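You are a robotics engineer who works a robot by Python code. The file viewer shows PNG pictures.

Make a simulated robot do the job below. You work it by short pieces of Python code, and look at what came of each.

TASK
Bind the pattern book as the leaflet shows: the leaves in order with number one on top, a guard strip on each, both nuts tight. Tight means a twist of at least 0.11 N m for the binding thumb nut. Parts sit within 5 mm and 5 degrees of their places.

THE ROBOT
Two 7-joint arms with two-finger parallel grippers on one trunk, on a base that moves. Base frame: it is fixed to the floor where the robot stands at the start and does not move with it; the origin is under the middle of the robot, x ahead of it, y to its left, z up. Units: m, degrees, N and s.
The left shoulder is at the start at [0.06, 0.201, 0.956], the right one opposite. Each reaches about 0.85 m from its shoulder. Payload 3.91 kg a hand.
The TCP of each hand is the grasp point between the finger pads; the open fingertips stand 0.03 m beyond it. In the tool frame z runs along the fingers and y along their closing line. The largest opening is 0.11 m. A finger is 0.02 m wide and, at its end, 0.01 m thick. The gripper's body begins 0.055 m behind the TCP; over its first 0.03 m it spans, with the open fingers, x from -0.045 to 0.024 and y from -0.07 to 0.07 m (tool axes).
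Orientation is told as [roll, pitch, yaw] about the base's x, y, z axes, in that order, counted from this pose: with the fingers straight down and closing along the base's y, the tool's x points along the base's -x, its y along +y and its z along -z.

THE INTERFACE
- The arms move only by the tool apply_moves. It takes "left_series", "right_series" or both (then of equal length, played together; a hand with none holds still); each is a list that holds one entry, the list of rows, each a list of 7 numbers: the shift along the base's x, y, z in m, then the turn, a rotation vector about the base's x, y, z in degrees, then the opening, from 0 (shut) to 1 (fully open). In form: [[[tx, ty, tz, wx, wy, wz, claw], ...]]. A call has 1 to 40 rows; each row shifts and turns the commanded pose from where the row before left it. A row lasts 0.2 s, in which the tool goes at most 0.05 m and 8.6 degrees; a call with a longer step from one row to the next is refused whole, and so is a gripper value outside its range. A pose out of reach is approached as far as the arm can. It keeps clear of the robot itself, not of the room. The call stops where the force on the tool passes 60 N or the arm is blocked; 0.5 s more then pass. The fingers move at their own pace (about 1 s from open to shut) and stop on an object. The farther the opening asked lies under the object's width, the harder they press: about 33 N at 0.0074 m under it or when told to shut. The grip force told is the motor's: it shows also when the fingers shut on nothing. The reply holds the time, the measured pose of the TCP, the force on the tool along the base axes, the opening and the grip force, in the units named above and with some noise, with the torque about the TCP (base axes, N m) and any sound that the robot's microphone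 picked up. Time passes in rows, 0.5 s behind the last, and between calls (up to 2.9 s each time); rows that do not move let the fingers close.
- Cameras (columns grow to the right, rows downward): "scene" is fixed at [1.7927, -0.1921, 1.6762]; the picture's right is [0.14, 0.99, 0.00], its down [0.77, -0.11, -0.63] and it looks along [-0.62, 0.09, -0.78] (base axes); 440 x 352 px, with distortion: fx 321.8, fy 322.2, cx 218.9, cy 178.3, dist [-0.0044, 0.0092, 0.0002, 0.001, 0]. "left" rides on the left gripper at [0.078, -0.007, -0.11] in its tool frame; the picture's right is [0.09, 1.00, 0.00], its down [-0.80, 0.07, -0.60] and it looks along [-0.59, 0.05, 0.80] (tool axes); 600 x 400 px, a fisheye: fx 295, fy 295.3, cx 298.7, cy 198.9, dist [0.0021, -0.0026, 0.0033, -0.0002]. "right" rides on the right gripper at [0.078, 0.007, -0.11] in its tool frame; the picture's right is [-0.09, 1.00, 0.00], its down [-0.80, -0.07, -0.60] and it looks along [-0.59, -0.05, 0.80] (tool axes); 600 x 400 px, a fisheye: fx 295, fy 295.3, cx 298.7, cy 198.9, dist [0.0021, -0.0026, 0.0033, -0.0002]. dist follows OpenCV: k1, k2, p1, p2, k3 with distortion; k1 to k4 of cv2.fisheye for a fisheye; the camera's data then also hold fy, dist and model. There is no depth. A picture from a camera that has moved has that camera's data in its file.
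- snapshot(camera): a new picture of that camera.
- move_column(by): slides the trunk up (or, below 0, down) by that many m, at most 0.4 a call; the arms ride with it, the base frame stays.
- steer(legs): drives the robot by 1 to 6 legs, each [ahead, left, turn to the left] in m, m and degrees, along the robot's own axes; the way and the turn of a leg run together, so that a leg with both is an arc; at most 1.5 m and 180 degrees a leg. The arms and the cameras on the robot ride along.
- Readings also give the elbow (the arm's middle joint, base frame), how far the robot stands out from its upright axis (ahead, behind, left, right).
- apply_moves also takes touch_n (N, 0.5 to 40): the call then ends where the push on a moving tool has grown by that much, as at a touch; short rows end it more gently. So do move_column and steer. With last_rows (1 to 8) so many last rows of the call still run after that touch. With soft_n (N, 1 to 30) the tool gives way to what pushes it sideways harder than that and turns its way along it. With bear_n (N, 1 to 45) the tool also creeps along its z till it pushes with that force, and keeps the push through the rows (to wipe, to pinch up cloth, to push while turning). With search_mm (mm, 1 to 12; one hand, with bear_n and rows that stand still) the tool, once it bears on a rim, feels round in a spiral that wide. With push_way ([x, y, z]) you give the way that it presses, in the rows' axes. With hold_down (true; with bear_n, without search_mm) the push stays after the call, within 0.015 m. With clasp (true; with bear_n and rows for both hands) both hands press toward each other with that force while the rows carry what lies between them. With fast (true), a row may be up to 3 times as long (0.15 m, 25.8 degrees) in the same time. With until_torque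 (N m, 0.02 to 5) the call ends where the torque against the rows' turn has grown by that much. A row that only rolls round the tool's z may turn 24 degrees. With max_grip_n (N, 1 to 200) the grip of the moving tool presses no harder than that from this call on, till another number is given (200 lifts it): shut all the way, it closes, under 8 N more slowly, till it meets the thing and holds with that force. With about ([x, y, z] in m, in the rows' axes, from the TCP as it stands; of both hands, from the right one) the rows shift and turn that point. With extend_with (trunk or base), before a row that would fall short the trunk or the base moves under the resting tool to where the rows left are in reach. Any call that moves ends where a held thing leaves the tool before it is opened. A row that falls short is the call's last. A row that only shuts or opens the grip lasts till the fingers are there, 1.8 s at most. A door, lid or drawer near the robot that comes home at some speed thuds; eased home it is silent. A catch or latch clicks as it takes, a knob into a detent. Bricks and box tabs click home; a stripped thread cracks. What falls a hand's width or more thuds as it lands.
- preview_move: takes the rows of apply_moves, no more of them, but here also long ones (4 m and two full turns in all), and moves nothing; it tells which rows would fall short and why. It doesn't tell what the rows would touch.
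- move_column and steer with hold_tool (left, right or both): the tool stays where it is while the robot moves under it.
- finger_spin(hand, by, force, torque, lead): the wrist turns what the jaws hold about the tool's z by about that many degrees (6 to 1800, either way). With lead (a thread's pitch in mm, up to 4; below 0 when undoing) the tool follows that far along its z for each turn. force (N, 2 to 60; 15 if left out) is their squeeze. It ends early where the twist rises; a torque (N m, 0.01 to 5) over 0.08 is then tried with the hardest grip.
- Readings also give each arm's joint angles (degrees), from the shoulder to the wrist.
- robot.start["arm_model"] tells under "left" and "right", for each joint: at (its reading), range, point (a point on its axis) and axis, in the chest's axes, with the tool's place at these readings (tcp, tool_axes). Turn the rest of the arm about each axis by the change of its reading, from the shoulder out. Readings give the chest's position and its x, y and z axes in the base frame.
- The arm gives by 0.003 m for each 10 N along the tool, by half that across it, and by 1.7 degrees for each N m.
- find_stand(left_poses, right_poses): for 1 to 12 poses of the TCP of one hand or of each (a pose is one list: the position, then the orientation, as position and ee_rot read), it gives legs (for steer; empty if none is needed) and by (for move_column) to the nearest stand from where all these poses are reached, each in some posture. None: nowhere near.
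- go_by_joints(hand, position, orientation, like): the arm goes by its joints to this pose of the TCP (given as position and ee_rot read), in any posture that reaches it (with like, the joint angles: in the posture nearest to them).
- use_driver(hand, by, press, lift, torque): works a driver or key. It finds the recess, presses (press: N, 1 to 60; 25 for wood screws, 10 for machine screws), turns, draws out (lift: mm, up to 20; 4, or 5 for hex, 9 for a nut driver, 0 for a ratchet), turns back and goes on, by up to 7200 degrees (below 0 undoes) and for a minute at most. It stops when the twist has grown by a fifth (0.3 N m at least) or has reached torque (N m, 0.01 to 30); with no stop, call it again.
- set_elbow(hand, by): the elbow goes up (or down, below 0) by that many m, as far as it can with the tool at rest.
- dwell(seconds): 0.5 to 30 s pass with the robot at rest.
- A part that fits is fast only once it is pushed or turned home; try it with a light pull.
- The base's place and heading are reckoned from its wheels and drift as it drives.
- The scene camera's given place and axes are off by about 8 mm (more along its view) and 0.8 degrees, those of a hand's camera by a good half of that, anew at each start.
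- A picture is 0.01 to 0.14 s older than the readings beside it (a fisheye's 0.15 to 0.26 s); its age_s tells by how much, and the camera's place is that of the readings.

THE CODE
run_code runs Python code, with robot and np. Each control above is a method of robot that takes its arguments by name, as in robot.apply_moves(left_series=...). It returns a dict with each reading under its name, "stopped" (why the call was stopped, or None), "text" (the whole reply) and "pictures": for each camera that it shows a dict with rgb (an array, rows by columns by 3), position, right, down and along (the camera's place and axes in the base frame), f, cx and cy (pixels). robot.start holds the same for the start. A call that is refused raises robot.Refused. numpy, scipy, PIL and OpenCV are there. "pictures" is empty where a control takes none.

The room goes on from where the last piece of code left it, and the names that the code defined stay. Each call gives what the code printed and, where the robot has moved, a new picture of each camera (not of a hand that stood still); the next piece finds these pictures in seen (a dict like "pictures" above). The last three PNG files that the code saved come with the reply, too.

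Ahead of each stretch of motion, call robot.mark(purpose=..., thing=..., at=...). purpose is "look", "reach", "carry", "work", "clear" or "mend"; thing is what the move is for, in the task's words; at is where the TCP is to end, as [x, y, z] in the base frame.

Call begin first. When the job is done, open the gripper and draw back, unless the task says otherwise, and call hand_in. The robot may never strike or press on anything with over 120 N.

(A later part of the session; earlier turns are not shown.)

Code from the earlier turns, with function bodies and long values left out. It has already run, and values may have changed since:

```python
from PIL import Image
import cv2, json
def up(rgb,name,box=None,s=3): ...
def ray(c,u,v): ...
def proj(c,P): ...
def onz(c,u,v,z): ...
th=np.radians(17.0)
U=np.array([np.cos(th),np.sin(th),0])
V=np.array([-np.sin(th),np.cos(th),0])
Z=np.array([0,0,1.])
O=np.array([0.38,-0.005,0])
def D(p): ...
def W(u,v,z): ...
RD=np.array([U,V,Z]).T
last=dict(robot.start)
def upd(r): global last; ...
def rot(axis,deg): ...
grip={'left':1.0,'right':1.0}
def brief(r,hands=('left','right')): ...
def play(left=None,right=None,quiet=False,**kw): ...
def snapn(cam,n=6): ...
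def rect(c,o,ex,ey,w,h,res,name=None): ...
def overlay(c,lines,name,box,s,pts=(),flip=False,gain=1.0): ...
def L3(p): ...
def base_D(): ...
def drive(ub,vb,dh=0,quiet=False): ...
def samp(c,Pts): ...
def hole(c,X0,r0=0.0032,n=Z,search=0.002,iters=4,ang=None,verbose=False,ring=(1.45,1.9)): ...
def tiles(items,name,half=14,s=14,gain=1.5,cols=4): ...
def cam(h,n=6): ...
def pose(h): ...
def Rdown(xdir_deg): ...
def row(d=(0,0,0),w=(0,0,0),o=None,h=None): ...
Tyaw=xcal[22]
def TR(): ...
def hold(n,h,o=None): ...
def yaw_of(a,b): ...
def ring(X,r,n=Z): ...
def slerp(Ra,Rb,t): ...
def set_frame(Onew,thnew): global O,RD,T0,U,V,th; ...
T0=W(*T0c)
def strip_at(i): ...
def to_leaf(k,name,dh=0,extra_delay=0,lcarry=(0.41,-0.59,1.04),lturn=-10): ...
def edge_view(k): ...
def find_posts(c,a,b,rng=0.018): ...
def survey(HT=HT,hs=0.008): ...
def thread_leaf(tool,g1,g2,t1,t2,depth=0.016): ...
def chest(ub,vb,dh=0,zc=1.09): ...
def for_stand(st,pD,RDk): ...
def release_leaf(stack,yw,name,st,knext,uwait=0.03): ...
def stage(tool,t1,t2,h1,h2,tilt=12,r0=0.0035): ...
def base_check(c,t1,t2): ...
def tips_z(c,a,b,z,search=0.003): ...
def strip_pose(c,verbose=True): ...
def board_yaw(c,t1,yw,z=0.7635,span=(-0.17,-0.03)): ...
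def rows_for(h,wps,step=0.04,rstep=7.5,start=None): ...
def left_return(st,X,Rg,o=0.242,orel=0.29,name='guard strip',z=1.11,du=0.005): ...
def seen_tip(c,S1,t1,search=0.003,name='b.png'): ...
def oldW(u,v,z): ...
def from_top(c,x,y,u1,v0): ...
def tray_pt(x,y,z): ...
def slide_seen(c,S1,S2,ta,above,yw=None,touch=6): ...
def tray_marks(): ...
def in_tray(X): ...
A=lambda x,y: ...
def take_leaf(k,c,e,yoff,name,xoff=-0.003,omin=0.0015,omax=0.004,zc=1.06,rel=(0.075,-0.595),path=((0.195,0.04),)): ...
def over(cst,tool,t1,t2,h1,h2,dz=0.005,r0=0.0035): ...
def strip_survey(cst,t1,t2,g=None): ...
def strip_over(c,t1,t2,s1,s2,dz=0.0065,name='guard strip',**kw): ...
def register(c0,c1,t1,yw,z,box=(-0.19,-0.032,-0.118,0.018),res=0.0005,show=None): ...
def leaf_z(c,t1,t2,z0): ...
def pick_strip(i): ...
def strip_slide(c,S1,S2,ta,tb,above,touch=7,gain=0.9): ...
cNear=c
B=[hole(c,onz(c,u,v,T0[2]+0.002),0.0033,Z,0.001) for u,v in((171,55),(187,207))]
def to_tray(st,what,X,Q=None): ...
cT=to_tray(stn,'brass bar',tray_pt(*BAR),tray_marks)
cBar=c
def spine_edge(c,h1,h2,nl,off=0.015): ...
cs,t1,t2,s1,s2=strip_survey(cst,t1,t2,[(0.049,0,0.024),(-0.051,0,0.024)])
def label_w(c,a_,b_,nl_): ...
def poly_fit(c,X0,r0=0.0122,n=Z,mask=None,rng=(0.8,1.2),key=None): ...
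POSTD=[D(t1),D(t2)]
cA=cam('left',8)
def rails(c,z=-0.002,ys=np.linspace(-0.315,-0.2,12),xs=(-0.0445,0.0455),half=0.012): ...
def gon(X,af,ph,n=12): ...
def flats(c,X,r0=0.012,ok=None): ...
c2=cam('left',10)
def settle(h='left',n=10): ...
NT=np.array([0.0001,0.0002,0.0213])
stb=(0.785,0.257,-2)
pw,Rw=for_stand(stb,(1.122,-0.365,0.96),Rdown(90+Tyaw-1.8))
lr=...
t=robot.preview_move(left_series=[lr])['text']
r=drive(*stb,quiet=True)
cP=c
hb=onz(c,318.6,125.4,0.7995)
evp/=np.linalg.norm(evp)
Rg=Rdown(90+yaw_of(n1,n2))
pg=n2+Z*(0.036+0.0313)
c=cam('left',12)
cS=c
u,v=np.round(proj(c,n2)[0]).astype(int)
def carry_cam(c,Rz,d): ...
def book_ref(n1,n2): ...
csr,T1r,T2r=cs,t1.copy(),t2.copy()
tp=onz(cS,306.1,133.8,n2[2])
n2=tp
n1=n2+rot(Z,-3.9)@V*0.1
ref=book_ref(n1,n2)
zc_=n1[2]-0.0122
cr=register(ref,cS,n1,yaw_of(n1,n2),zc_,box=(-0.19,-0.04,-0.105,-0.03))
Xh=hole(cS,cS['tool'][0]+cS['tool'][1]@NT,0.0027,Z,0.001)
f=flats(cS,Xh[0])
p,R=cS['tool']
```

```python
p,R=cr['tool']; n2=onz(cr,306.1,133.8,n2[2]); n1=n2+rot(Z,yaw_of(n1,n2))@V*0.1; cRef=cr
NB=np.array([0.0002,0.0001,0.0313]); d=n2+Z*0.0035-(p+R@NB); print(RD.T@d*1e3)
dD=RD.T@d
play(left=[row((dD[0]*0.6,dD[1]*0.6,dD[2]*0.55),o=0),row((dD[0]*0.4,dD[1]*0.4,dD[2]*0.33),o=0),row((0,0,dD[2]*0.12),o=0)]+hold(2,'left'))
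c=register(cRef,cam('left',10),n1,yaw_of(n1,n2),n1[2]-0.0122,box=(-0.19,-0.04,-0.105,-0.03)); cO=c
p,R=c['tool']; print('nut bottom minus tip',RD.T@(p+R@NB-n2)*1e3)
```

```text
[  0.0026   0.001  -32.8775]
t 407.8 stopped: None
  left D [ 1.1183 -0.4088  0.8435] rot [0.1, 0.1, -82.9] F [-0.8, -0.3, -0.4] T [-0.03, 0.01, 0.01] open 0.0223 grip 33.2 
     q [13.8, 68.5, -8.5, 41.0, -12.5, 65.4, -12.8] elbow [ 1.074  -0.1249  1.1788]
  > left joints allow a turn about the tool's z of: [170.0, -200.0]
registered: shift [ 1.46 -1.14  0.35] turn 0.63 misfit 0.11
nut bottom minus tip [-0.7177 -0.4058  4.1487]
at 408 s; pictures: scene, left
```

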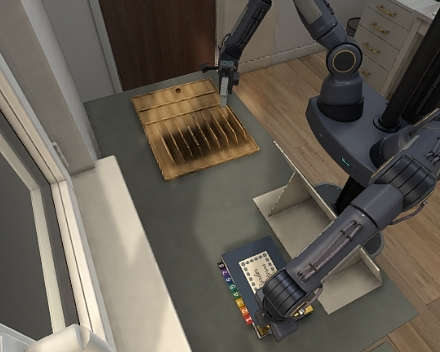

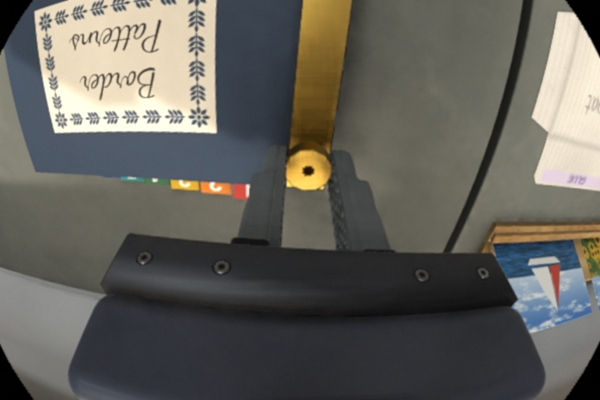

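```python
def bar_mid(c,n2,yw,ss=(0.02,0.03,0.04,0.05,0.06),z=-0.0092):
    eu=rot(Z,yw)@U; ev=rot(Z,yw)@V; g=np.arange(-0.016,0.016,0.00005); out=[]
    for s in ss:
        I=np.mean([samp(c,n2+Z*z+ev*(s+k)+g[:,None]*eu) for k in(-0.002,0,0.002)],0); d=np.gradient(I[:,0]); e=[]
        for sg,m in((1,g<-0.008),(-1,g>0.008)):
            j=np.argmax(np.where(m,sg*d,-9)); s_=slice(max(j-16,0),j+17); w=np.maximum(sg*d[s_],0)**2; e.append((g[s_]*w).sum()/w.sum())
        out.append((np.mean(e),e[1]-e[0]))
    return np.round(np.array(out).T*1e3,2)
print(bar_mid(cRef,n2,yaw_of(n1,n2)),bar_mid(cO,n2,yaw_of(n1,n2)))
robot.mark(purpose='carry',thing='binding thumb nut onto the far post',at=L3(n2+Z*0.030))
r=play(left=[row((0.0007,0.0004,-0.0012),o=0),row((0,0,-0.0012),o=0)]+[row((0,0,-0.001),o=0)]*6,touch_n=3)
c=register(cRef,settle(),n1,yaw_of(n1,n2),n1[2]-0.0122,box=(-0.19,-0.04,-0.105,-0.03)); cO2=c; brief(last,['left'])
p,R=c['tool']; print('nut bottom minus tip',RD.T@(p+R@NB-n2)*1e3); print(last['left_mean force'])
```

```text
[[ 0.63  0.76  0.72  0.79  0.87]
 [23.71 23.72 23.58 23.73 23.68]] [[ 0.64  0.68  0.76  0.81  0.87]
 [23.72 23.52 23.46 23.54 23.56]]
t 409.7 stopped: None
  left D [ 1.1186 -0.4074  0.8358] rot [0.2, 0.1, -82.9] F [0.2, 0.1, -1.4] T [0.01, 0.02, 0.02] open 0.0223 grip 33.0 
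     q [14.1, 69.2, -8.5, 40.7, -12.5, 64.8, -12.9] elbow [ 1.0726 -0.1258  1.1745]
  > left joints allow a turn about the tool's z of: [170.0, -200.0]
registered: shift [ 1.43 -1.02  0.81] turn 0.56 misfit 0.11
t 410.2 stopped: None
  left D [ 1.1184 -0.4074  0.8359] rot [0.2, 0.1, -82.9] F [0.6, -0.7, -0.2] T [0.0, -0.02, -0.03] open 0.0223 grip 33.1 
     q [14.1, 69.2, -8.5, 40.7, -12.5, 64.9, -12.9] elbow [ 1.0731 -0.1266  1.1744]
nut bottom minus tip [ 0.1039 -0.1457 -2.7659]
[0.11, 0.17, 0.01]
at 410 s; pictures: scene, left
```

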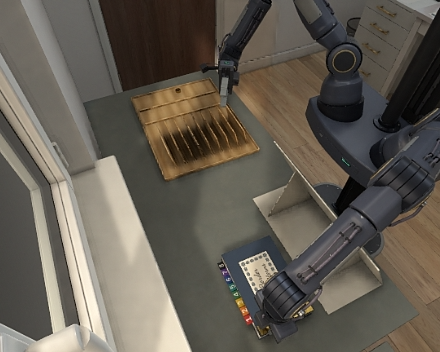

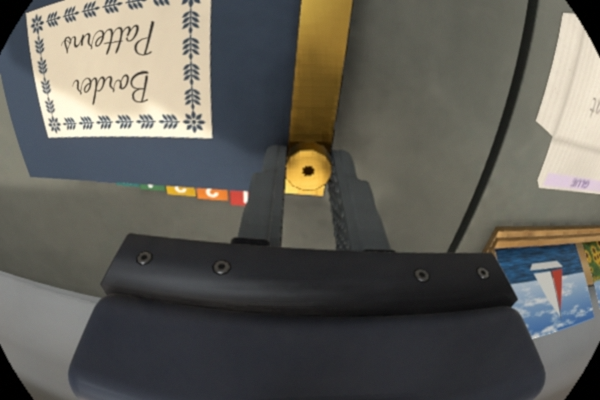

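```python
r=play(left=[row((0,0,-0.0008),o=0)]*6,touch_n=3)
c=register(cRef,settle(),n1,yaw_of(n1,n2),n1[2]-0.0122,box=(-0.19,-0.04,-0.105,-0.03)); cO3=c; brief(last,['left'])
p,R=c['tool']; print('nut bottom minus tip',RD.T@(p+R@NB-n2)*1e3); print(last['left_mean force'])
tiles([(cS,308,168),(cO2,308,168),(cO3,308,168)],'a.png',half=34,s=6,cols=3)
```

```text
t 411.3 stopped: stopped in row 3 (left hand): the force on the tool changed by as much as was asked; the commanded pose now lies on the row's line, as far along as the tool got
  left D [ 1.1197 -0.4081  0.8333] rot [0.1, 0.1, -82.9] F [-0.5, 0.5, 0.3] T [-0.03, 0.02, 0.01] open 0.0223 grip 33.0 
     q [14.3, 69.5, -8.4, 40.4, -12.4, 64.8, -12.9] elbow [ 1.0733 -0.1236  1.1732]
  > left joints allow a turn about the tool's z of: [170.0, -200.0]
  > stopped in row 3 (left hand): the force on the tool changed by as much as was asked; the commanded pose now lies on the row's line, as far along as the tool got
registered: shift [ 1.62 -1.52  1.61] turn 0.41 misfit 0.11
t 411.8 stopped: None
  left D [ 1.1198 -0.408   0.8333] rot [0.1, 0.0, -82.9] F [-1.6, -2.0, -0.1] T [0.02, 0.04, 0.0] open 0.0223 grip 32.8 
     q [14.3, 69.3, -8.4, 40.7, -12.4, 64.6, -12.9] elbow [ 1.0763 -0.126   1.1757]
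nut bottom minus tip [ 0.0771 -0.7193 -4.9321]
[-1.02, -0.53, -0.1]
at 412 s; pictures: scene, a.png
```

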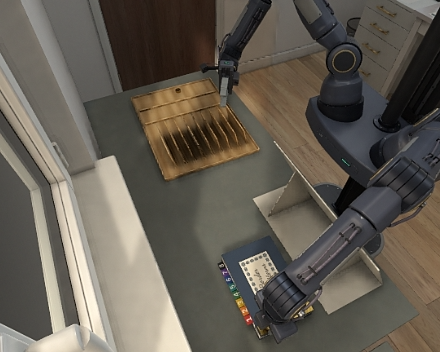

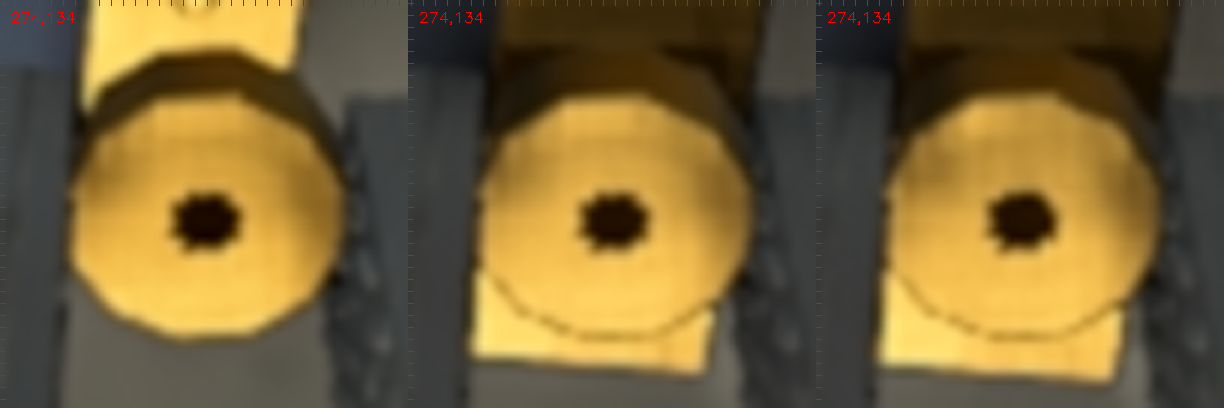

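```python
robot.mark(purpose='work',thing='binding thumb nut',at=L3(pose('left')[0]-Z*0.004))
r=play(left=hold(4,'left',0),bear_n=4); print(r['text'])
c=register(cRef,cam('left',10),n1,yaw_of(n1,n2),n1[2]-0.0122,box=(-0.19,-0.04,-0.105,-0.03)); cO4=c
p,R=c['tool']; print('nut bottom minus tip',RD.T@(p+R@NB-n2)*1e3)
tiles([(cO3,308,168),(cO4,308,168)],'a.png',half=34,s=8,cols=2)
```

```text
t 412.8 stopped: None
  left D [ 1.1199 -0.408   0.8332] rot [0.1, 0.1, -82.9] F [-1.4, 1.2, 4.5] T [0.03, 0.05, 0.02] open 0.0223 grip 33.1 
     q [14.3, 69.6, -8.4, 40.2, -12.4, 64.9, -13.0] elbow [ 1.0759 -0.1241  1.1716]
  > left joints allow a turn about the tool's z of: [170.0, -200.0]
time_s: 412.8
left_position: [1.5262, -0.1461, 0.8332]
left_ee_rot: [0.1, 0.1, -82.9]
left_contact_force: [-1.4, 1.2, 4.5]
left_mean force: [-1.66, 0.51, 3.42]
left_wrist_torque: [0.03, 0.05, 0.02]
left_opening: 0.0223
left_grasp_force: 33.1
left_joint angles: [14.3, 69.6, -8.4, 40.2, -12.4, 64.9, -13.0]
left_elbow: [1.4295, 0.1244, 1.1716]
right_position: [0.8488, -0.0551, 1.0003]
right_ee_rot: [-81.1, 0.1, 66.5]
right_contact_force: [0.5, 0.4, 0.5]
right_mean force: [-0.27, -0.12, 0.13]
right_wrist_torque: [-0.01, 0.03, 0.01]
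right_opening: 0.0378
right_grasp_force: 0.1
right_joint angles: [39.4, 34.8, -2.3, 106.0, -110.4, -75.0, -61.3]
right_elbow: [0.6874, 0.179, 1.3053]
left joints allow a turn about the tool's z of: [170.0, -200.0]
trunk travel left (down, up): [-0.532, 0.058]
robot x, y, heading: [1.0659, 0.4402, -81.8]
stands out: [0.691, 0.287, 0.43, 0.516]
chest position: [1.0651, 0.439, 1.0875]
chest axes: [[0.1389, -0.9903, -0.0019], [0.9903, 0.1389, 0.0006], [-0.0003, -0.002, 1.0]]
registered: shift [ 1.51 -1.52  1.62] turn 0.35 misfit 0.11
nut bottom minus tip [ 0.0696 -0.7499 -4.9763]
at 413 s; pictures: scene, a.png
```

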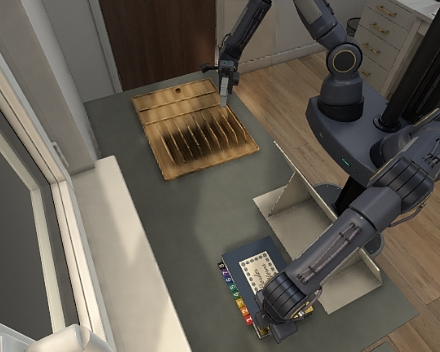

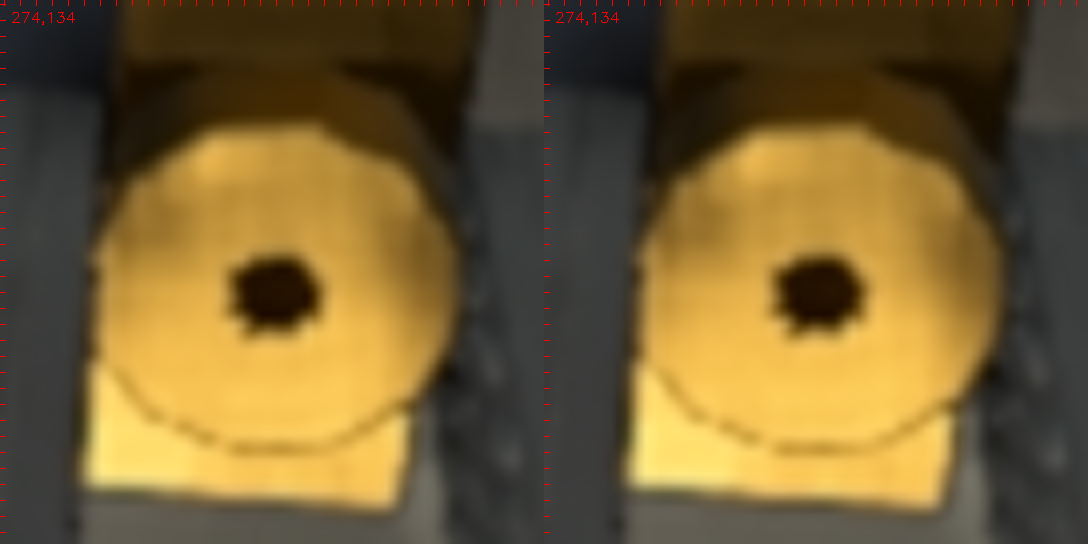

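```python
r=upd(robot.finger_spin(hand='left',by=720,force=15,torque=0.16,lead=0.8)); print(r['text'])
c=settle(); cF1=c; p,R=c['tool']
tiles([(cO4,308,168),(c,308,168)],'a.png',half=34,s=8,cols=2)
```

```text
time_s: 458.4
left_position: [1.5269, -0.1464, 0.8316]
left_ee_rot: [0.1, -0.4, -83.1]
left_contact_force: [-0.2, 0.6, -1.2]
left_mean force: [-0.1, 0.1, -0.25]
left_wrist_torque: [0.0, 0.0, 0.0]
left_opening: 0.0357
left_grasp_force: 0.0
left_joint angles: [13.7, 69.5, -10.3, 40.8, -10.4, 63.8, -13.9]
left_elbow: [1.4262, 0.123, 1.1717]
right_position: [0.8491, -0.0552, 1.0004]
right_ee_rot: [-81.0, 0.1, 66.5]
right_contact_force: [-0.4, -0.7, 0.1]
right_mean force: [-0.13, 0.08, -0.02]
right_wrist_torque: [0.02, 0.02, 0.01]
right_opening: 0.0378
right_grasp_force: 0.1
right_joint angles: [39.5, 34.7, -2.3, 106.1, -110.4, -75.1, -61.3]
right_elbow: [0.6885, 0.1808, 1.3071]
trunk travel left (down, up): [-0.532, 0.058]
robot x, y, heading: [1.0659, 0.4402, -81.8]
stands out: [0.691, 0.287, 0.431, 0.515]
chest position: [1.0655, 0.4385, 1.0874]
chest axes: [[0.1389, -0.9903, -0.0024], [0.9903, 0.1389, 0.0003], [0.0001, -0.0024, 1.0]]
fingers rolled: 720.0
strokes: 6
at 459 s; pictures: scene, left, a.png
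```

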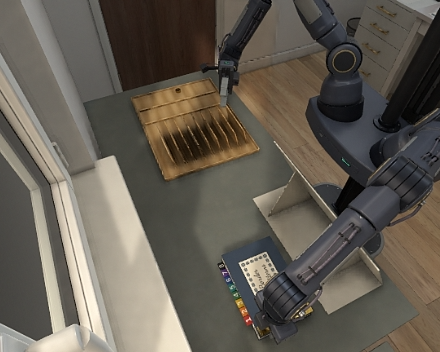

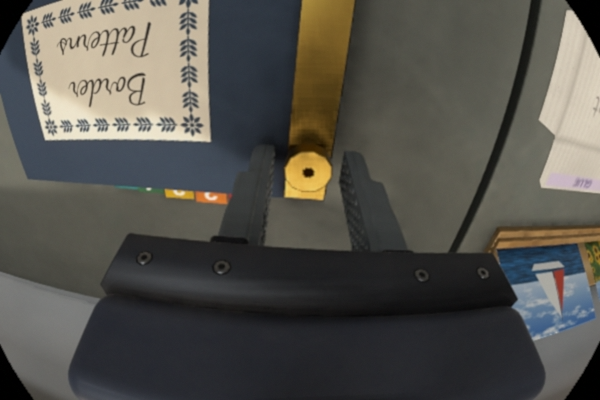

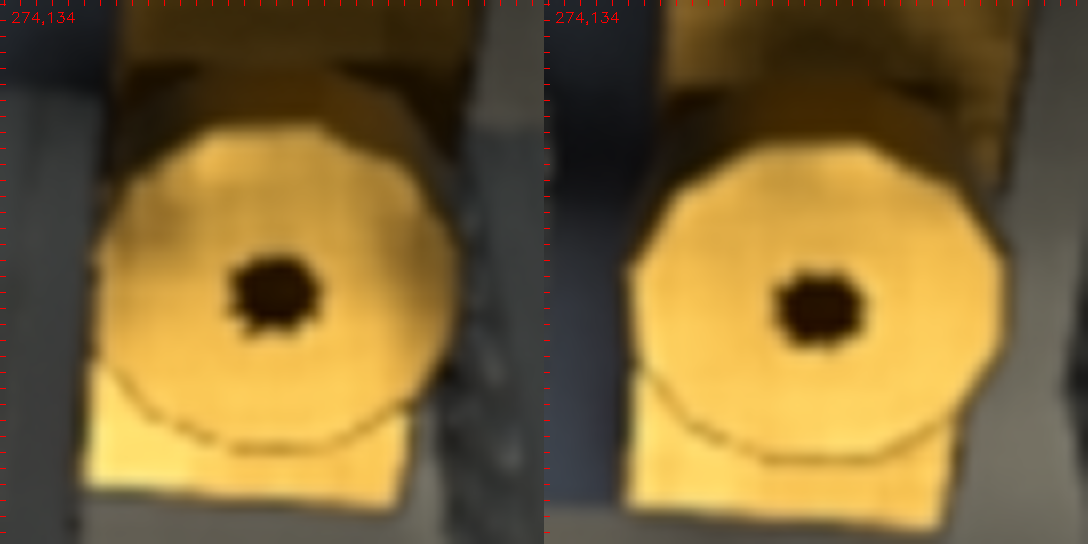

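```python
def nut_on_post(c,ref,n1,n2,post,box=(-0.19,-0.04,-0.105,-0.03),guess=0.004):
    cr=register(ref,c,n1,yaw_of(n1,n2),n1[2]-0.0122,box=box); p,R=cr['tool']
    Xh=hole(cr,post+Z*guess,0.0027,Z,0.003)[0]; Xf=flats(cr,Xh)[0]; out=[]
    for X in(Xh,Xf):
        o,d=ray(cr,*proj(cr,X)[0]); k=((post-o)[:2]@d[:2])/(d[:2]@d[:2]); Y=o+k*d; out.append(Y)
    print('nut top over tip (hole, rim) mm',[round((Y[2]-post[2])*1e3,2) for Y in out],'side miss',np.round(RD.T@(out[0]-post)*1e3,2)[:2],'nut top in tool',R.T@(out[0]-p))
    return cr,out[0]
for c_ in(cO4,cF1): nut_on_post(c_,cRef,n1,n2,n2)
```

```text
registered: shift [0. 0. 0.] turn 0.0 misfit 0.11
nut top over tip (hole, rim) mm [np.float64(6.18), np.float64(6.07)] side miss [0.01 0.  ] nut top in tool [ 0.001  -0.      0.0201]
registered: shift [0.58 0.01 1.16] turn 0.76 misfit 0.12
nut top over tip (hole, rim) mm [np.float64(4.53), np.float64(4.16)] side miss [-0.03 -0.  ] nut top in tool [-0.      0.0001  0.0199]
at 459 s; pictures: none, as the robot has not moved
```

```python
o=last['left_opening']/0.11; grip['left']=o
play(left=[row((0,0,0.0025),o=o)],quiet=True)
r=upd(robot.finger_spin(hand='left',by=1800,force=15,torque=0.17,lead=0.8)); print(r['text'])
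c=settle(); cF2=c; p,R=c['tool']
nut_on_post(c,cRef,n1,n2,n2,guess=0.001)
tiles([(cF1,308,168),(c,308,168)],'a.png',half=34,s=8,cols=2)
```

```text
time_s: 511.9
left_position: [1.5271, -0.1476, 0.8355]
left_ee_rot: [-0.5, 0.0, -82.4]
left_contact_force: [-0.5, 0.3, -0.9]
left_mean force: [-0.25, 0.13, -0.02]
left_wrist_torque: [0.01, -0.03, 0.01]
left_opening: 0.0357
left_grasp_force: 0.1
left_joint angles: [13.7, 69.8, -11.0, 39.6, -9.2, 65.2, -14.0]
left_elbow: [1.4257, 0.1207, 1.1699]
right_position: [0.8491, -0.0552, 1.0004]
right_ee_rot: [-81.0, 0.1, 66.5]
right_contact_force: [-0.3, -0.4, -0.1]
right_mean force: [-0.17, 0.01, -0.06]
right_wrist_torque: [0.0, 0.01, -0.01]
right_opening: 0.0378
right_grasp_force: 0.1
right_joint angles: [39.5, 34.7, -2.3, 106.1, -110.4, -75.1, -61.3]
right_elbow: [0.6885, 0.1808, 1.3071]
trunk travel left (down, up): [-0.532, 0.058]
robot x, y, heading: [1.0659, 0.4402, -81.8]
stands out: [0.693, 0.287, 0.432, 0.515]
chest position: [1.0655, 0.4385, 1.0874]
chest axes: [[0.1389, -0.9903, -0.0024], [0.9903, 0.1389, 0.0003], [0.0001, -0.0025, 1.0]]
fingers rolled: 694.0
strokes: 7
stopped: the twist at the wrist rose to the torque asked for
registered: shift [-0.14  0.83  1.47] turn 0.93 misfit 0.12
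nut top over tip (hole, rim) mm [np.float64(2.48), np.float64(2.31)] side miss [0.02 0.  ] nut top in tool [-0.     -0.0004  0.0252]
at 512 s; pictures: scene, left, a.png
```

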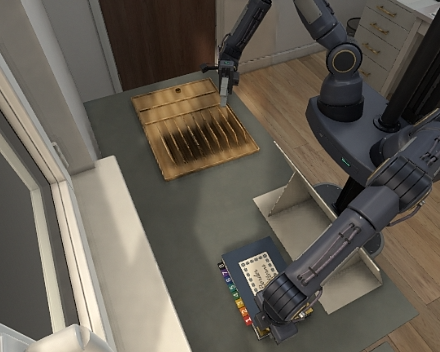

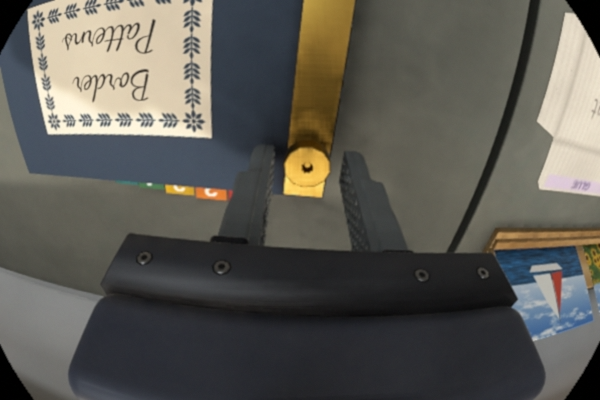

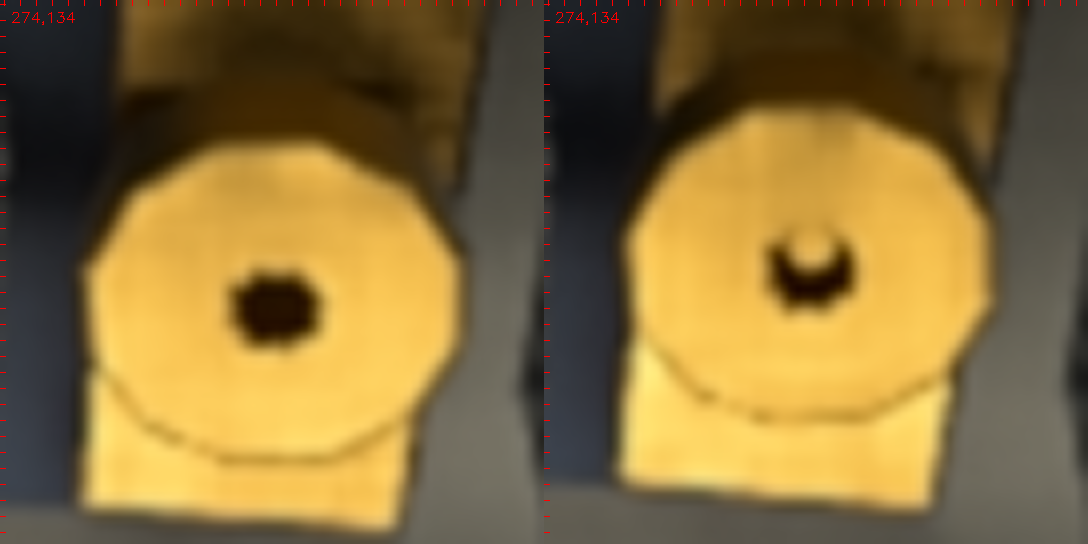

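```python
tiles([(cA,317,75),(cA,299,236),(cS,306,130),(cF2,307,160)],'a.png',half=14,s=12,cols=4)
u,v=307,165
cr,Xt=nut_on_post(cF2,cRef,n1,n2,n2,guess=0.001)
im=overlay(cr,[gon(Xt,0.024,-3),gon(Xt-Z*0.010,0.024,-3)],None,(u-36,v-36,u+36,v+36),9,gain=1.0)
raw=np.asarray(cF2['rgb'],float)[v-36:v+36,u-36:u+36]; g_=cv2.resize((255*(raw/255)**0.55).astype(np.float32),None,fx=9,fy=9,interpolation=cv2.INTER_CUBIC)
Image.fromarray(np.hstack([im,np.clip((g_-40)*1.5,0,255).astype(np.uint8)])).save('b.png')
```

```text
registered: shift [-0.14  0.83  1.47] turn 0.93 misfit 0.12
nut top over tip (hole, rim) mm [np.float64(2.48), np.float64(2.31)] side miss [0.02 0.  ] nut top in tool [-0.     -0.0004  0.0252]
at 512 s; pictures: a.png, b.png
```

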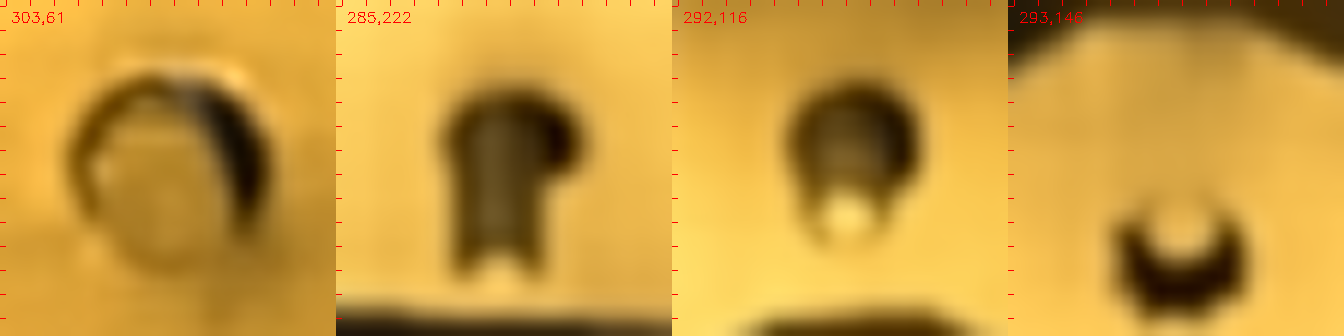

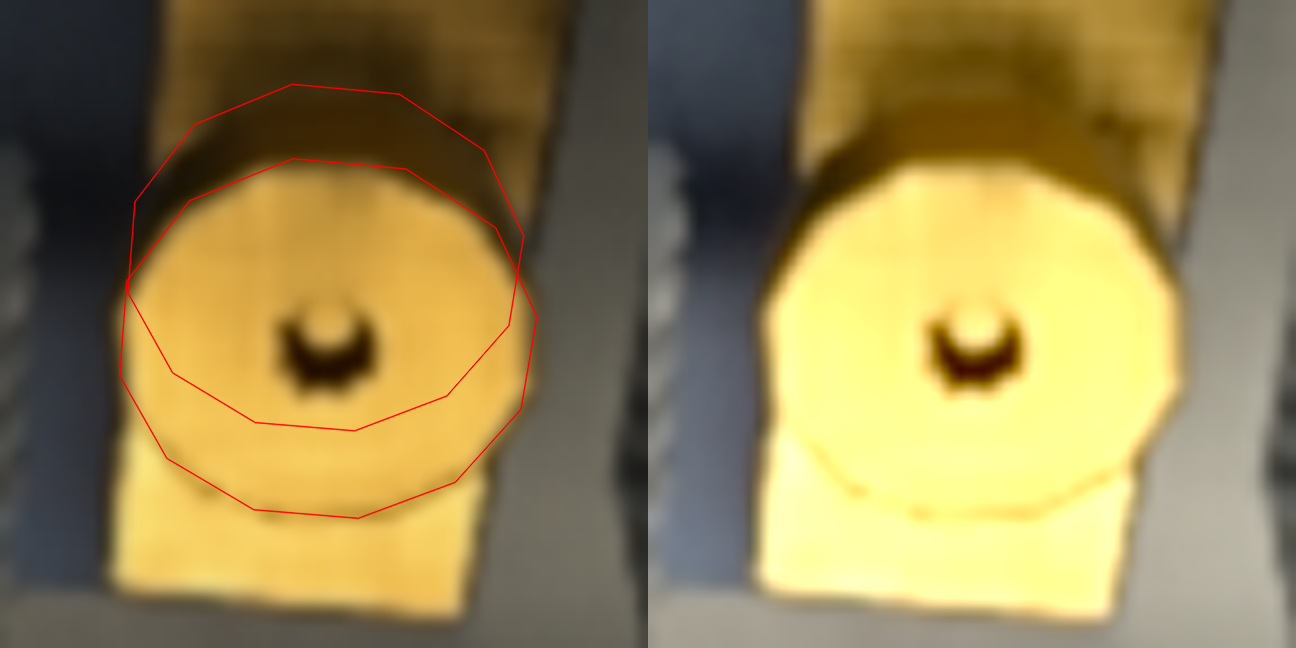

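```python
def barframe(c,a,b):
    ex=(b-a)/np.linalg.norm(b-a); return (a+b)/2,ex,np.cross(Z,ex)
p,R=cBar['tool']; fa=barframe(cBar,p+R@np.array([0.0528,0.0008,0.0383]),p+R@np.array([-0.0472,0.0004,0.0383]))
p,R=cNear['tool']; zs=(p+R@np.array([0,0,0.0406]))[2]+0.001
a_=onz(cNear,*proj(cNear,B[0][0])[0],zs); ex=R@np.array([-1,0,0.]); ex[2]=0; b_=onz(cNear,*proj(cNear,B[1][0])[0],zs); b_=a_+(b_-a_)/np.linalg.norm(b_-a_)*0.1
fb=barframe(cNear,a_,b_)
def rf(c,f,z,x0=-0.085,y0=-0.035,w=0.15,h=0.19,res=0.0003): return rect(c,f[0]+f[1]*x0+f[2]*y0+Z*z,f[1],f[2],w,h,res).astype(np.float32)
Image.fromarray(np.clip(np.hstack([rf(cBar,fa,-0.011),rf(cNear,fb,-0.011)])*1.2,0,255).astype(np.uint8)).save('a.png')
def hp(a): a=np.log(a.mean(2)+5); a=cv2.blur(a,(25,1)); return cv2.GaussianBlur(a,(0,0),1.5)-cv2.GaussianBlur(a,(0,0),8)
for box in((-0.082,0.10,0.028,0.05),(-0.035,0.10,0.05,0.05),(-0.082,0.018,0.028,0.04)):
    sc=[]
    zz=np.arange(-0.018,-0.004,0.0005)
    for z in zz:
        A_=hp(rf(cBar,fa,z,*box)); B_=hp(rf(cNear,fb,z,*box)); sc.append(np.corrcoef(A_[10:-10].ravel(),B_[10:-10].ravel())[0,1])
    print(box,zz[np.argmax(sc)],np.round(sc,2))
```

```text
(-0.082, 0.1, 0.028, 0.05) -0.004499999999999987 [0.33 0.34 0.36 0.37 0.39 0.4  0.4  0.41 0.42 0.42 0.43 0.43 0.43 0.43 0.43 0.43 0.43 0.43 0.43 0.43 0.43 0.44 0.44 0.45 0.45 0.46 0.46 0.47]
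(-0.035, 0.1, 0.05, 0.05) -0.010999999999999992 [0.06 0.05 0.06 0.07 0.08 0.1  0.12 0.15 0.18 0.21 0.24 0.26 0.28 0.29 0.29 0.29 0.28 0.26 0.24 0.22 0.2  0.19 0.18 0.18 0.19 0.19 0.2  0.21]
(-0.082, 0.018, 0.028, 0.04) -0.004499999999999987 [0.07 0.07 0.07 0.07 0.07 0.08 0.08 0.08 0.08 0.08 0.08 0.08 0.08 0.08 0.08 0.08 0.08 0.08 0.07 0.08 0.08 0.08 0.08 0.08 0.08 0.08 0.08 0.08]
at 512 s; pictures: a.png
```

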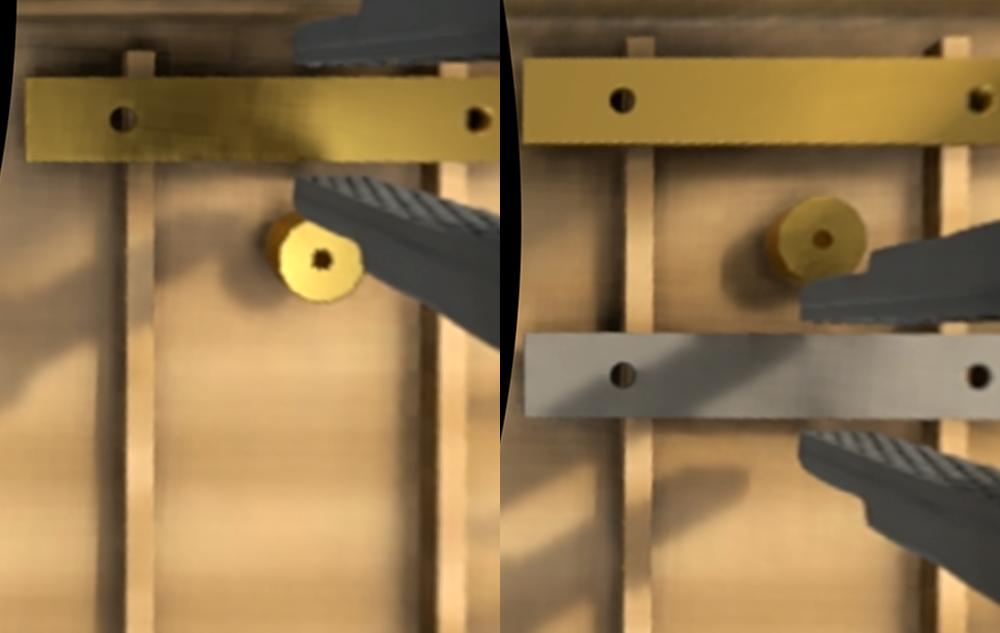

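```python
cR=cam('right',12); cSc=snapn('scene',10); p,R=pose('left')
def box_lines(p,R,lo,hi):
    C=np.array([[x,y,z] for x in(lo[0],hi[0]) for y in(lo[1],hi[1]) for z in(lo[2],hi[2])]); P=p+C@R.T
    return [[P[i],P[j]] for i in range(8) for j in range(i+1,8) if bin(i^j).count('1')==1]
L=box_lines(p,R,(0.065,-0.025,-0.15),(0.11,0.015,-0.10))
lf=[[W(0.755,-0.18,1.03),W(1.185,-0.196,1.03)]]
print(proj(cR,p+R@np.array([0.078,-0.007,-0.11])),proj(cSc,p))
overlay(cR,L+lf,'a.png',(230,90,400,250),6,pts=[p,p+R@np.array([0.078,-0.007,-0.11])],gain=1.3)
up(cSc['rgb'],'b.png',(210,130,420,352),4.5)
```

```text
[[291.9826 138.8952]] [[221.2265 302.2075]]
at 512 s; pictures: a.png, b.png
```

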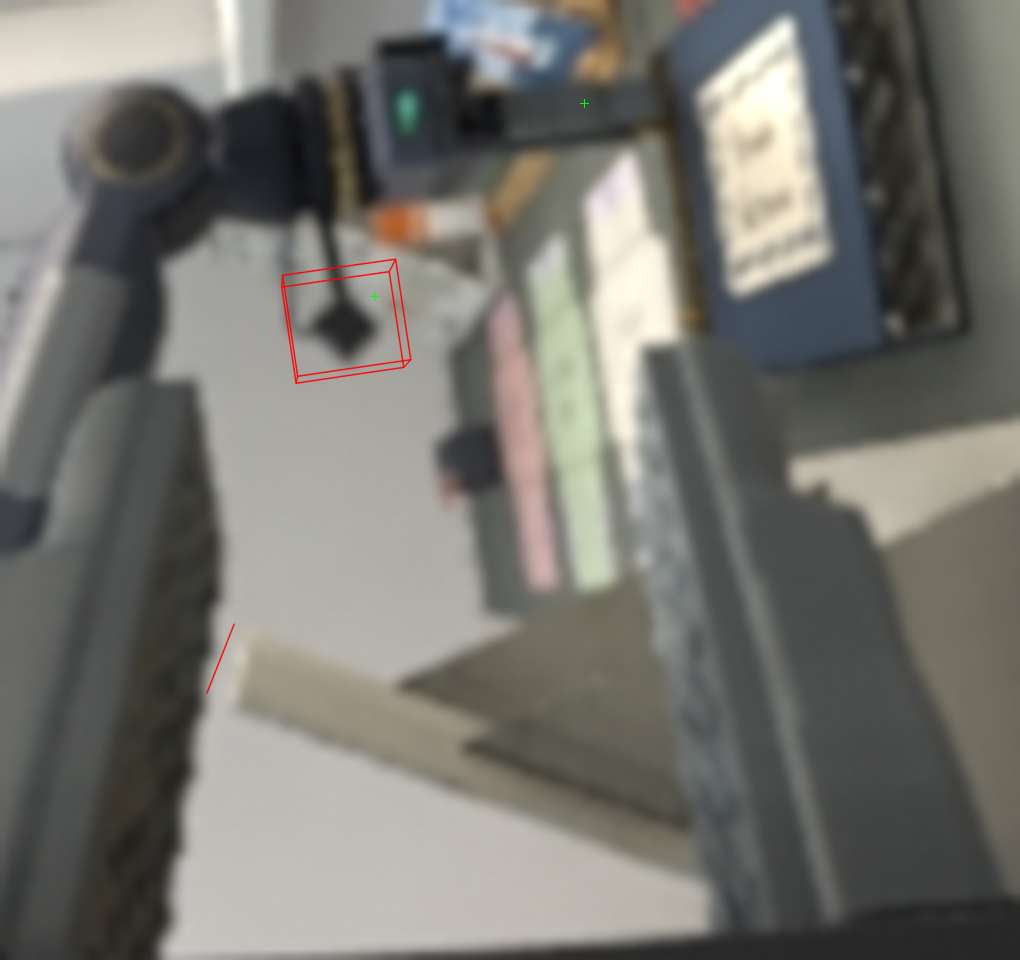

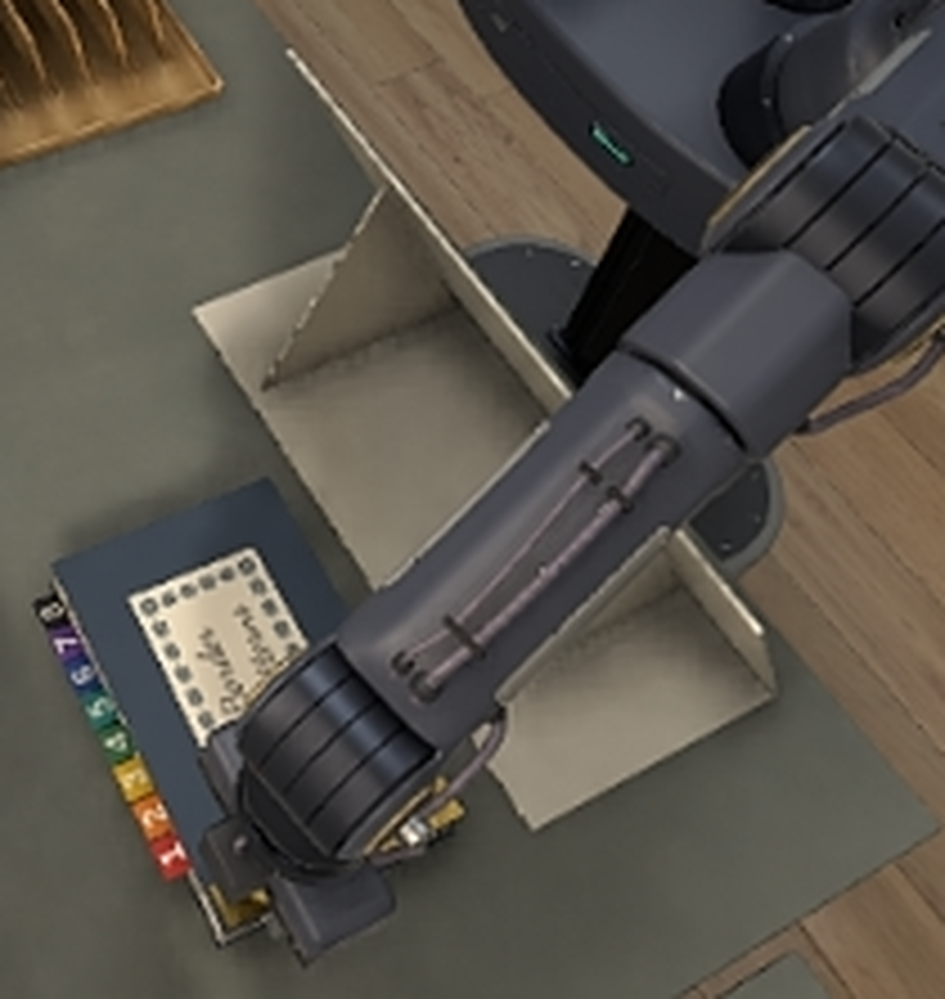

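```python
FAR=D(n2); NEAR=D(n1); NUT1=(-0.110,-0.136,0.0018)
stn=(0.22,0.268,-2); p,R=pose('left'); pD=D(tray_pt(*NUT1)); o=0.30
pw,Rw=for_stand(stn,(pD[0]+0.005,pD[1]-0.06,0.97),Rdown(10+Tyaw)); print(D(pw))
robot.mark(purpose='clear',thing='binding thumb nut',at=L3(pw))
p2=p+0.2*(pw-p); p2[2]=0.95
lr=rows_for('left',[(p+Z*0.015,R,grip['left'],1),(p+Z*0.05,R,o,1),(p2,slerp(R,Rw,0.2),o,3),(pw,Rw,o,9)],start=(p,R))
t=robot.preview_move(left_series=[lr])['text']; assert t.startswith('every row'),t
play(left=lr)
robot.mark(purpose='reach',thing='second binding thumb nut',at=L3(tray_pt(*NUT1)+Z*0.2))
r=drive(*stn,quiet=True); print(r['stopped'])
cM=settle()
new=rect(cM,tray_pt(-0.17,-0.36,-0.002),TR()[:,0],TR()[:,1],0.30,0.36,0.0005)
ref2=rect(cT,tray_pt(-0.17,-0.36,-0.002),TR()[:,0],TR()[:,1],0.30,0.36,0.0005)
Image.fromarray(new.astype(np.uint8)).resize((750,900)).save('b.png')
```

```text
[ 0.6613 -0.2916  0.97  ]
t 516.3 stopped: None
  left D [ 0.6584 -0.2888  0.969 ] rot [0.0, -0.1, -163.7] F [0.4, -0.1, -0.2] T [0.01, 0.01, -0.01] open 0.0326 grip 0.1 
     q [-29.2, 65.3, 5.9, 55.7, -23.4, 71.7, -39.6] elbow [ 0.869  -0.0763  1.2731]
  > left joints allow a turn about the tool's z of: [140.0, -240.0]
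leg [ 0.009 -0.558  0.657] base [ 0.2247  0.2686 -2.557 ]
None
at 520 s; pictures: scene, right, left, b.png
```

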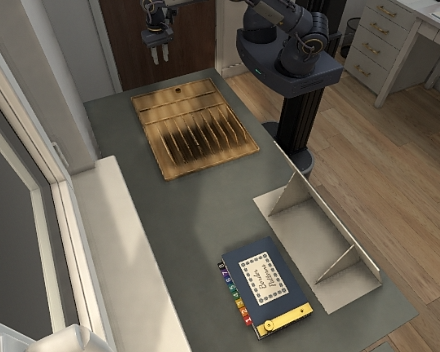

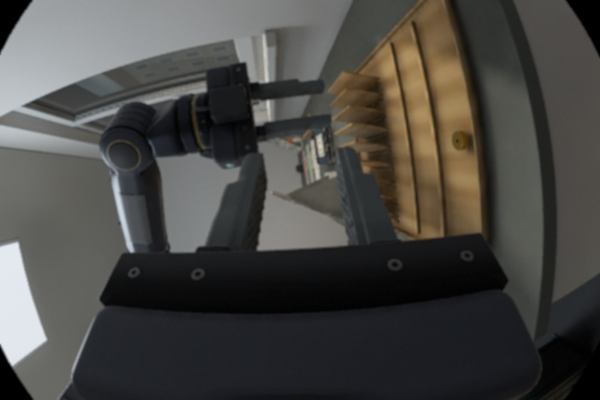

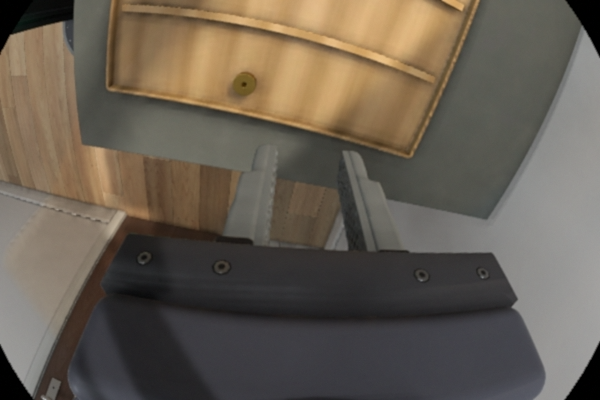

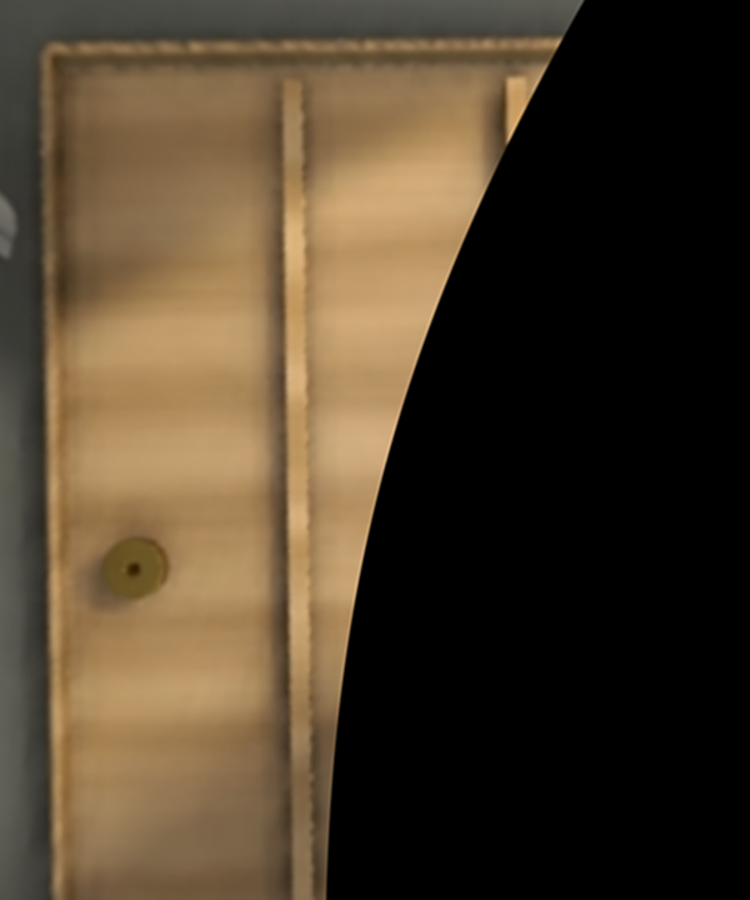

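```python
Xh=hole(cM,onz(cM,244,84,T0[2]+0.0018),0.0027,Z,0.002); Xn=Xh[0]; print(in_tray(Xn),Xh[1:])
Pm=tray_pt(-0.0445,-0.331,0); Pw=tray_pt(-0.0532,-0.328,0); ang=np.radians(-0.85); R2=np.array([[np.cos(ang),-np.sin(ang)],[np.sin(ang),np.cos(ang)]])
set_frame(Pw[:2]+R2@(O[:2]-Pm[:2]),th+ang); print(base_D(),in_tray(Xn))
X=Xn; p,R=cM['tool']; Rg=R
robot.mark(purpose='reach',thing='second binding thumb nut',at=L3(X+Z*0.022))
Rg=Rdown(10+Tyaw)
play(left=rows_for('left',[(X+Z*0.09,Rg,0.3,3),(X+Z*0.05,Rg,0.3,1),(X+Z*0.038,Rg,0.3,1)],start=(p,R))+hold(2,'left',0.3))
c=cam('left',10); cM1=c; p,R=c['tool']
Xh=hole(c,X,0.0027,Z,0.003); f=flats(c,Xh[0]); print('hole',R.T@(Xh[0]-p),Xh[1:]); print('rim',R.T@(f[0]-p),f[1:])
u,v=np.round(proj(c,Xh[0])[0]).astype(int)
overlay(c,[gon(Xh[0],0.024,f[2]),ring(Xh[0],0.0026)],'a.png',(u-40,v-45,u+40,v+35),10,gain=1.3)
print('first nut in the like view',flats(c2,hole(c2,c2['tool'][0]+c2['tool'][1]@np.array([0.0006,-0.0015,0.0371]),0.0027,Z,0.001)[0])[1])
```

```text
[-0.1154 -0.1326  0.0018] (np.float64(0.002459797664259926), 0.04922717382621178)
[ 0.2215  0.2705 -1.507 ] [-0.1096 -0.1365  0.0018]
t 522.2 stopped: None
  left D [ 0.1045 -0.2195  0.8164] rot [0.0, -0.1, -163.7] F [-0.5, -1.0, -0.3] T [-0.02, 0.0, -0.01] open 0.0326 grip 0.1 
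     q [-29.8, 74.3, 2.6, 71.2, -26.7, 48.3, -31.0] elbow [ 0.2941 -0.078   1.2332]
  > left joints allow a turn about the tool's z of: [160.0, -250.0]
code152:21: RuntimeWarning: invalid value encountered in divide
  I=samp(c,X+rr[None,:,None]*dirs[:,None]); y=(I[...,1]-I[...,2])/(I.sum(-1)+10); d=np.maximum(-np.gradient(y,axis=1),0)**3; r=(d*rr).sum(1)/d.sum(1)
hole [ 0.0044 -0.0001  0.0386] (np.float64(0.0032885466658490272), 0.0439321397429045)
rim [nan nan nan] (np.float64(nan), np.float64(nan), np.float64(nan), np.float64(nan))
code11:15: RuntimeWarning: invalid value encountered in cast
  cv2.polylines(im,[np.round(T(proj(c,Q))*16).astype(np.int32)],False,(255,0,0),1,cv2.LINE_AA,4)
first nut in the like view 0.012232441138319602
at 522 s; pictures: scene, left, a.png
```

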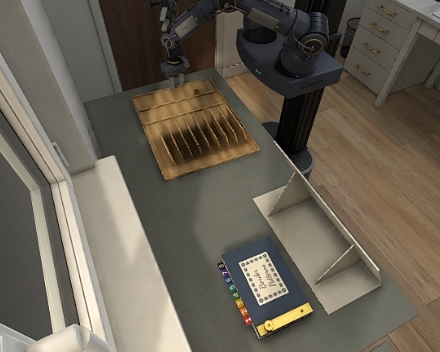

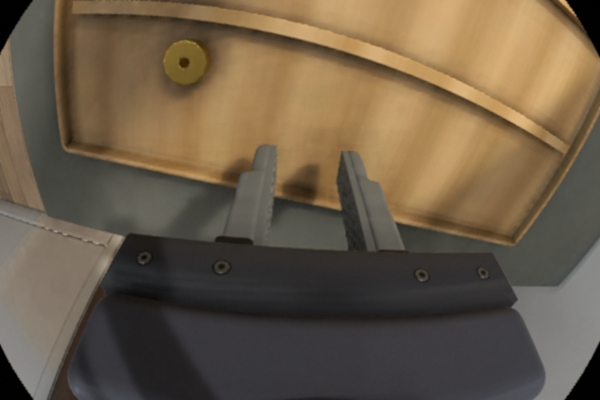

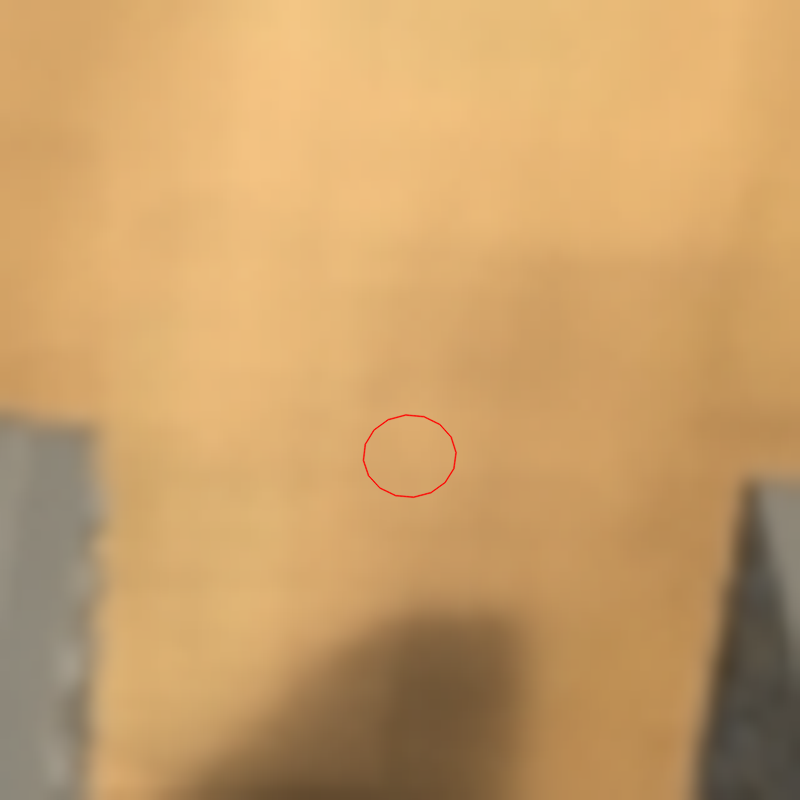

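```python
print(last['text'])
c=settle(); cM2=c; p,R=c['tool']
Xh=hole(c,onz(c,184,62,T0[2]+0.0018),0.0027,Z,0.003); f=flats(c,Xh[0]); print('hole',in_tray(Xh[0]),D(Xh[0]),R.T@(Xh[0]-p),Xh[1:]); print('rim',in_tray(f[0]),f[1:])
print('moved since the picture before',np.abs(np.asarray(c['rgb'])-np.asarray(cM1['rgb']))[35:90,155:215].mean())
tiles([(cM,244,84),(cM1,184,62),(c,184,62)],'a.png',half=32,s=6,cols=3)
Image.fromarray(rect(c,tray_pt(-0.17,-0.20,-0.002),TR()[:,0],TR()[:,1],0.2,0.27,0.0003).astype(np.uint8)).save('b.png')
up(snapn('scene',8)['rgb'],'c.png',(110,50,340,352),3.2)
```

```text
time_s: 522.2
left_position: [0.4873, -0.149, 0.8164]
left_ee_rot: [0.0, -0.1, -163.7]
left_contact_force: [-0.5, -1.0, -0.3]
left_mean force: [-0.1, 0.29, -0.17]
left_wrist_torque: [-0.02, 0.0, -0.01]
left_opening: 0.0326
left_grasp_force: 0.1
left_joint angles: [-29.8, 74.3, 2.6, 71.2, -26.7, 48.3, -31.0]
left_elbow: [0.6494, 0.0232, 1.2332]
right_position: [0.3046, -0.1471, 1.0009]
right_ee_rot: [-81.1, 0.2, 66.7]
right_contact_force: [-0.1, 0.0, 0.6]
right_mean force: [-0.02, -0.03, -0.25]
right_wrist_torque: [0.01, 0.0, 0.02]
right_opening: 0.0378
right_grasp_force: 0.0
right_joint angles: [39.4, 34.7, -2.3, 106.1, -110.4, -75.0, -61.3]
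right_elbow: [0.14, 0.0869, 1.3074]
left joints allow a turn about the tool's z of: [160.0, -250.0]
trunk travel left (down, up): [-0.532, 0.058]
robot x, y, heading: [0.5174, 0.3538, -81.5]
stands out: [0.55, 0.287, 0.295, 0.516]
chest position: [0.5171, 0.3465, 1.0877]
chest axes: [[0.1449, -0.9894, -0.0022], [0.9894, 0.1449, 0.0015], [-0.0012, -0.0024, 1.0]]
hole [-0.0689 -0.062   0.0018] [ 0.1505 -0.1484  0.7786] [ 0.052  -0.0674  0.0384] (np.float64(0.002756895552877985), 0.05997284509608081)
rim [-0.0688 -0.0622  0.0018] (np.float64(0.012584139778456828), np.float64(-12.99854582680288), np.float64(6.350646361005692e-05), np.float64(0.000267879233637216))
moved since the picture before 5.171252525252525
at 523 s; pictures: scene, a.png, b.png, c.png
```

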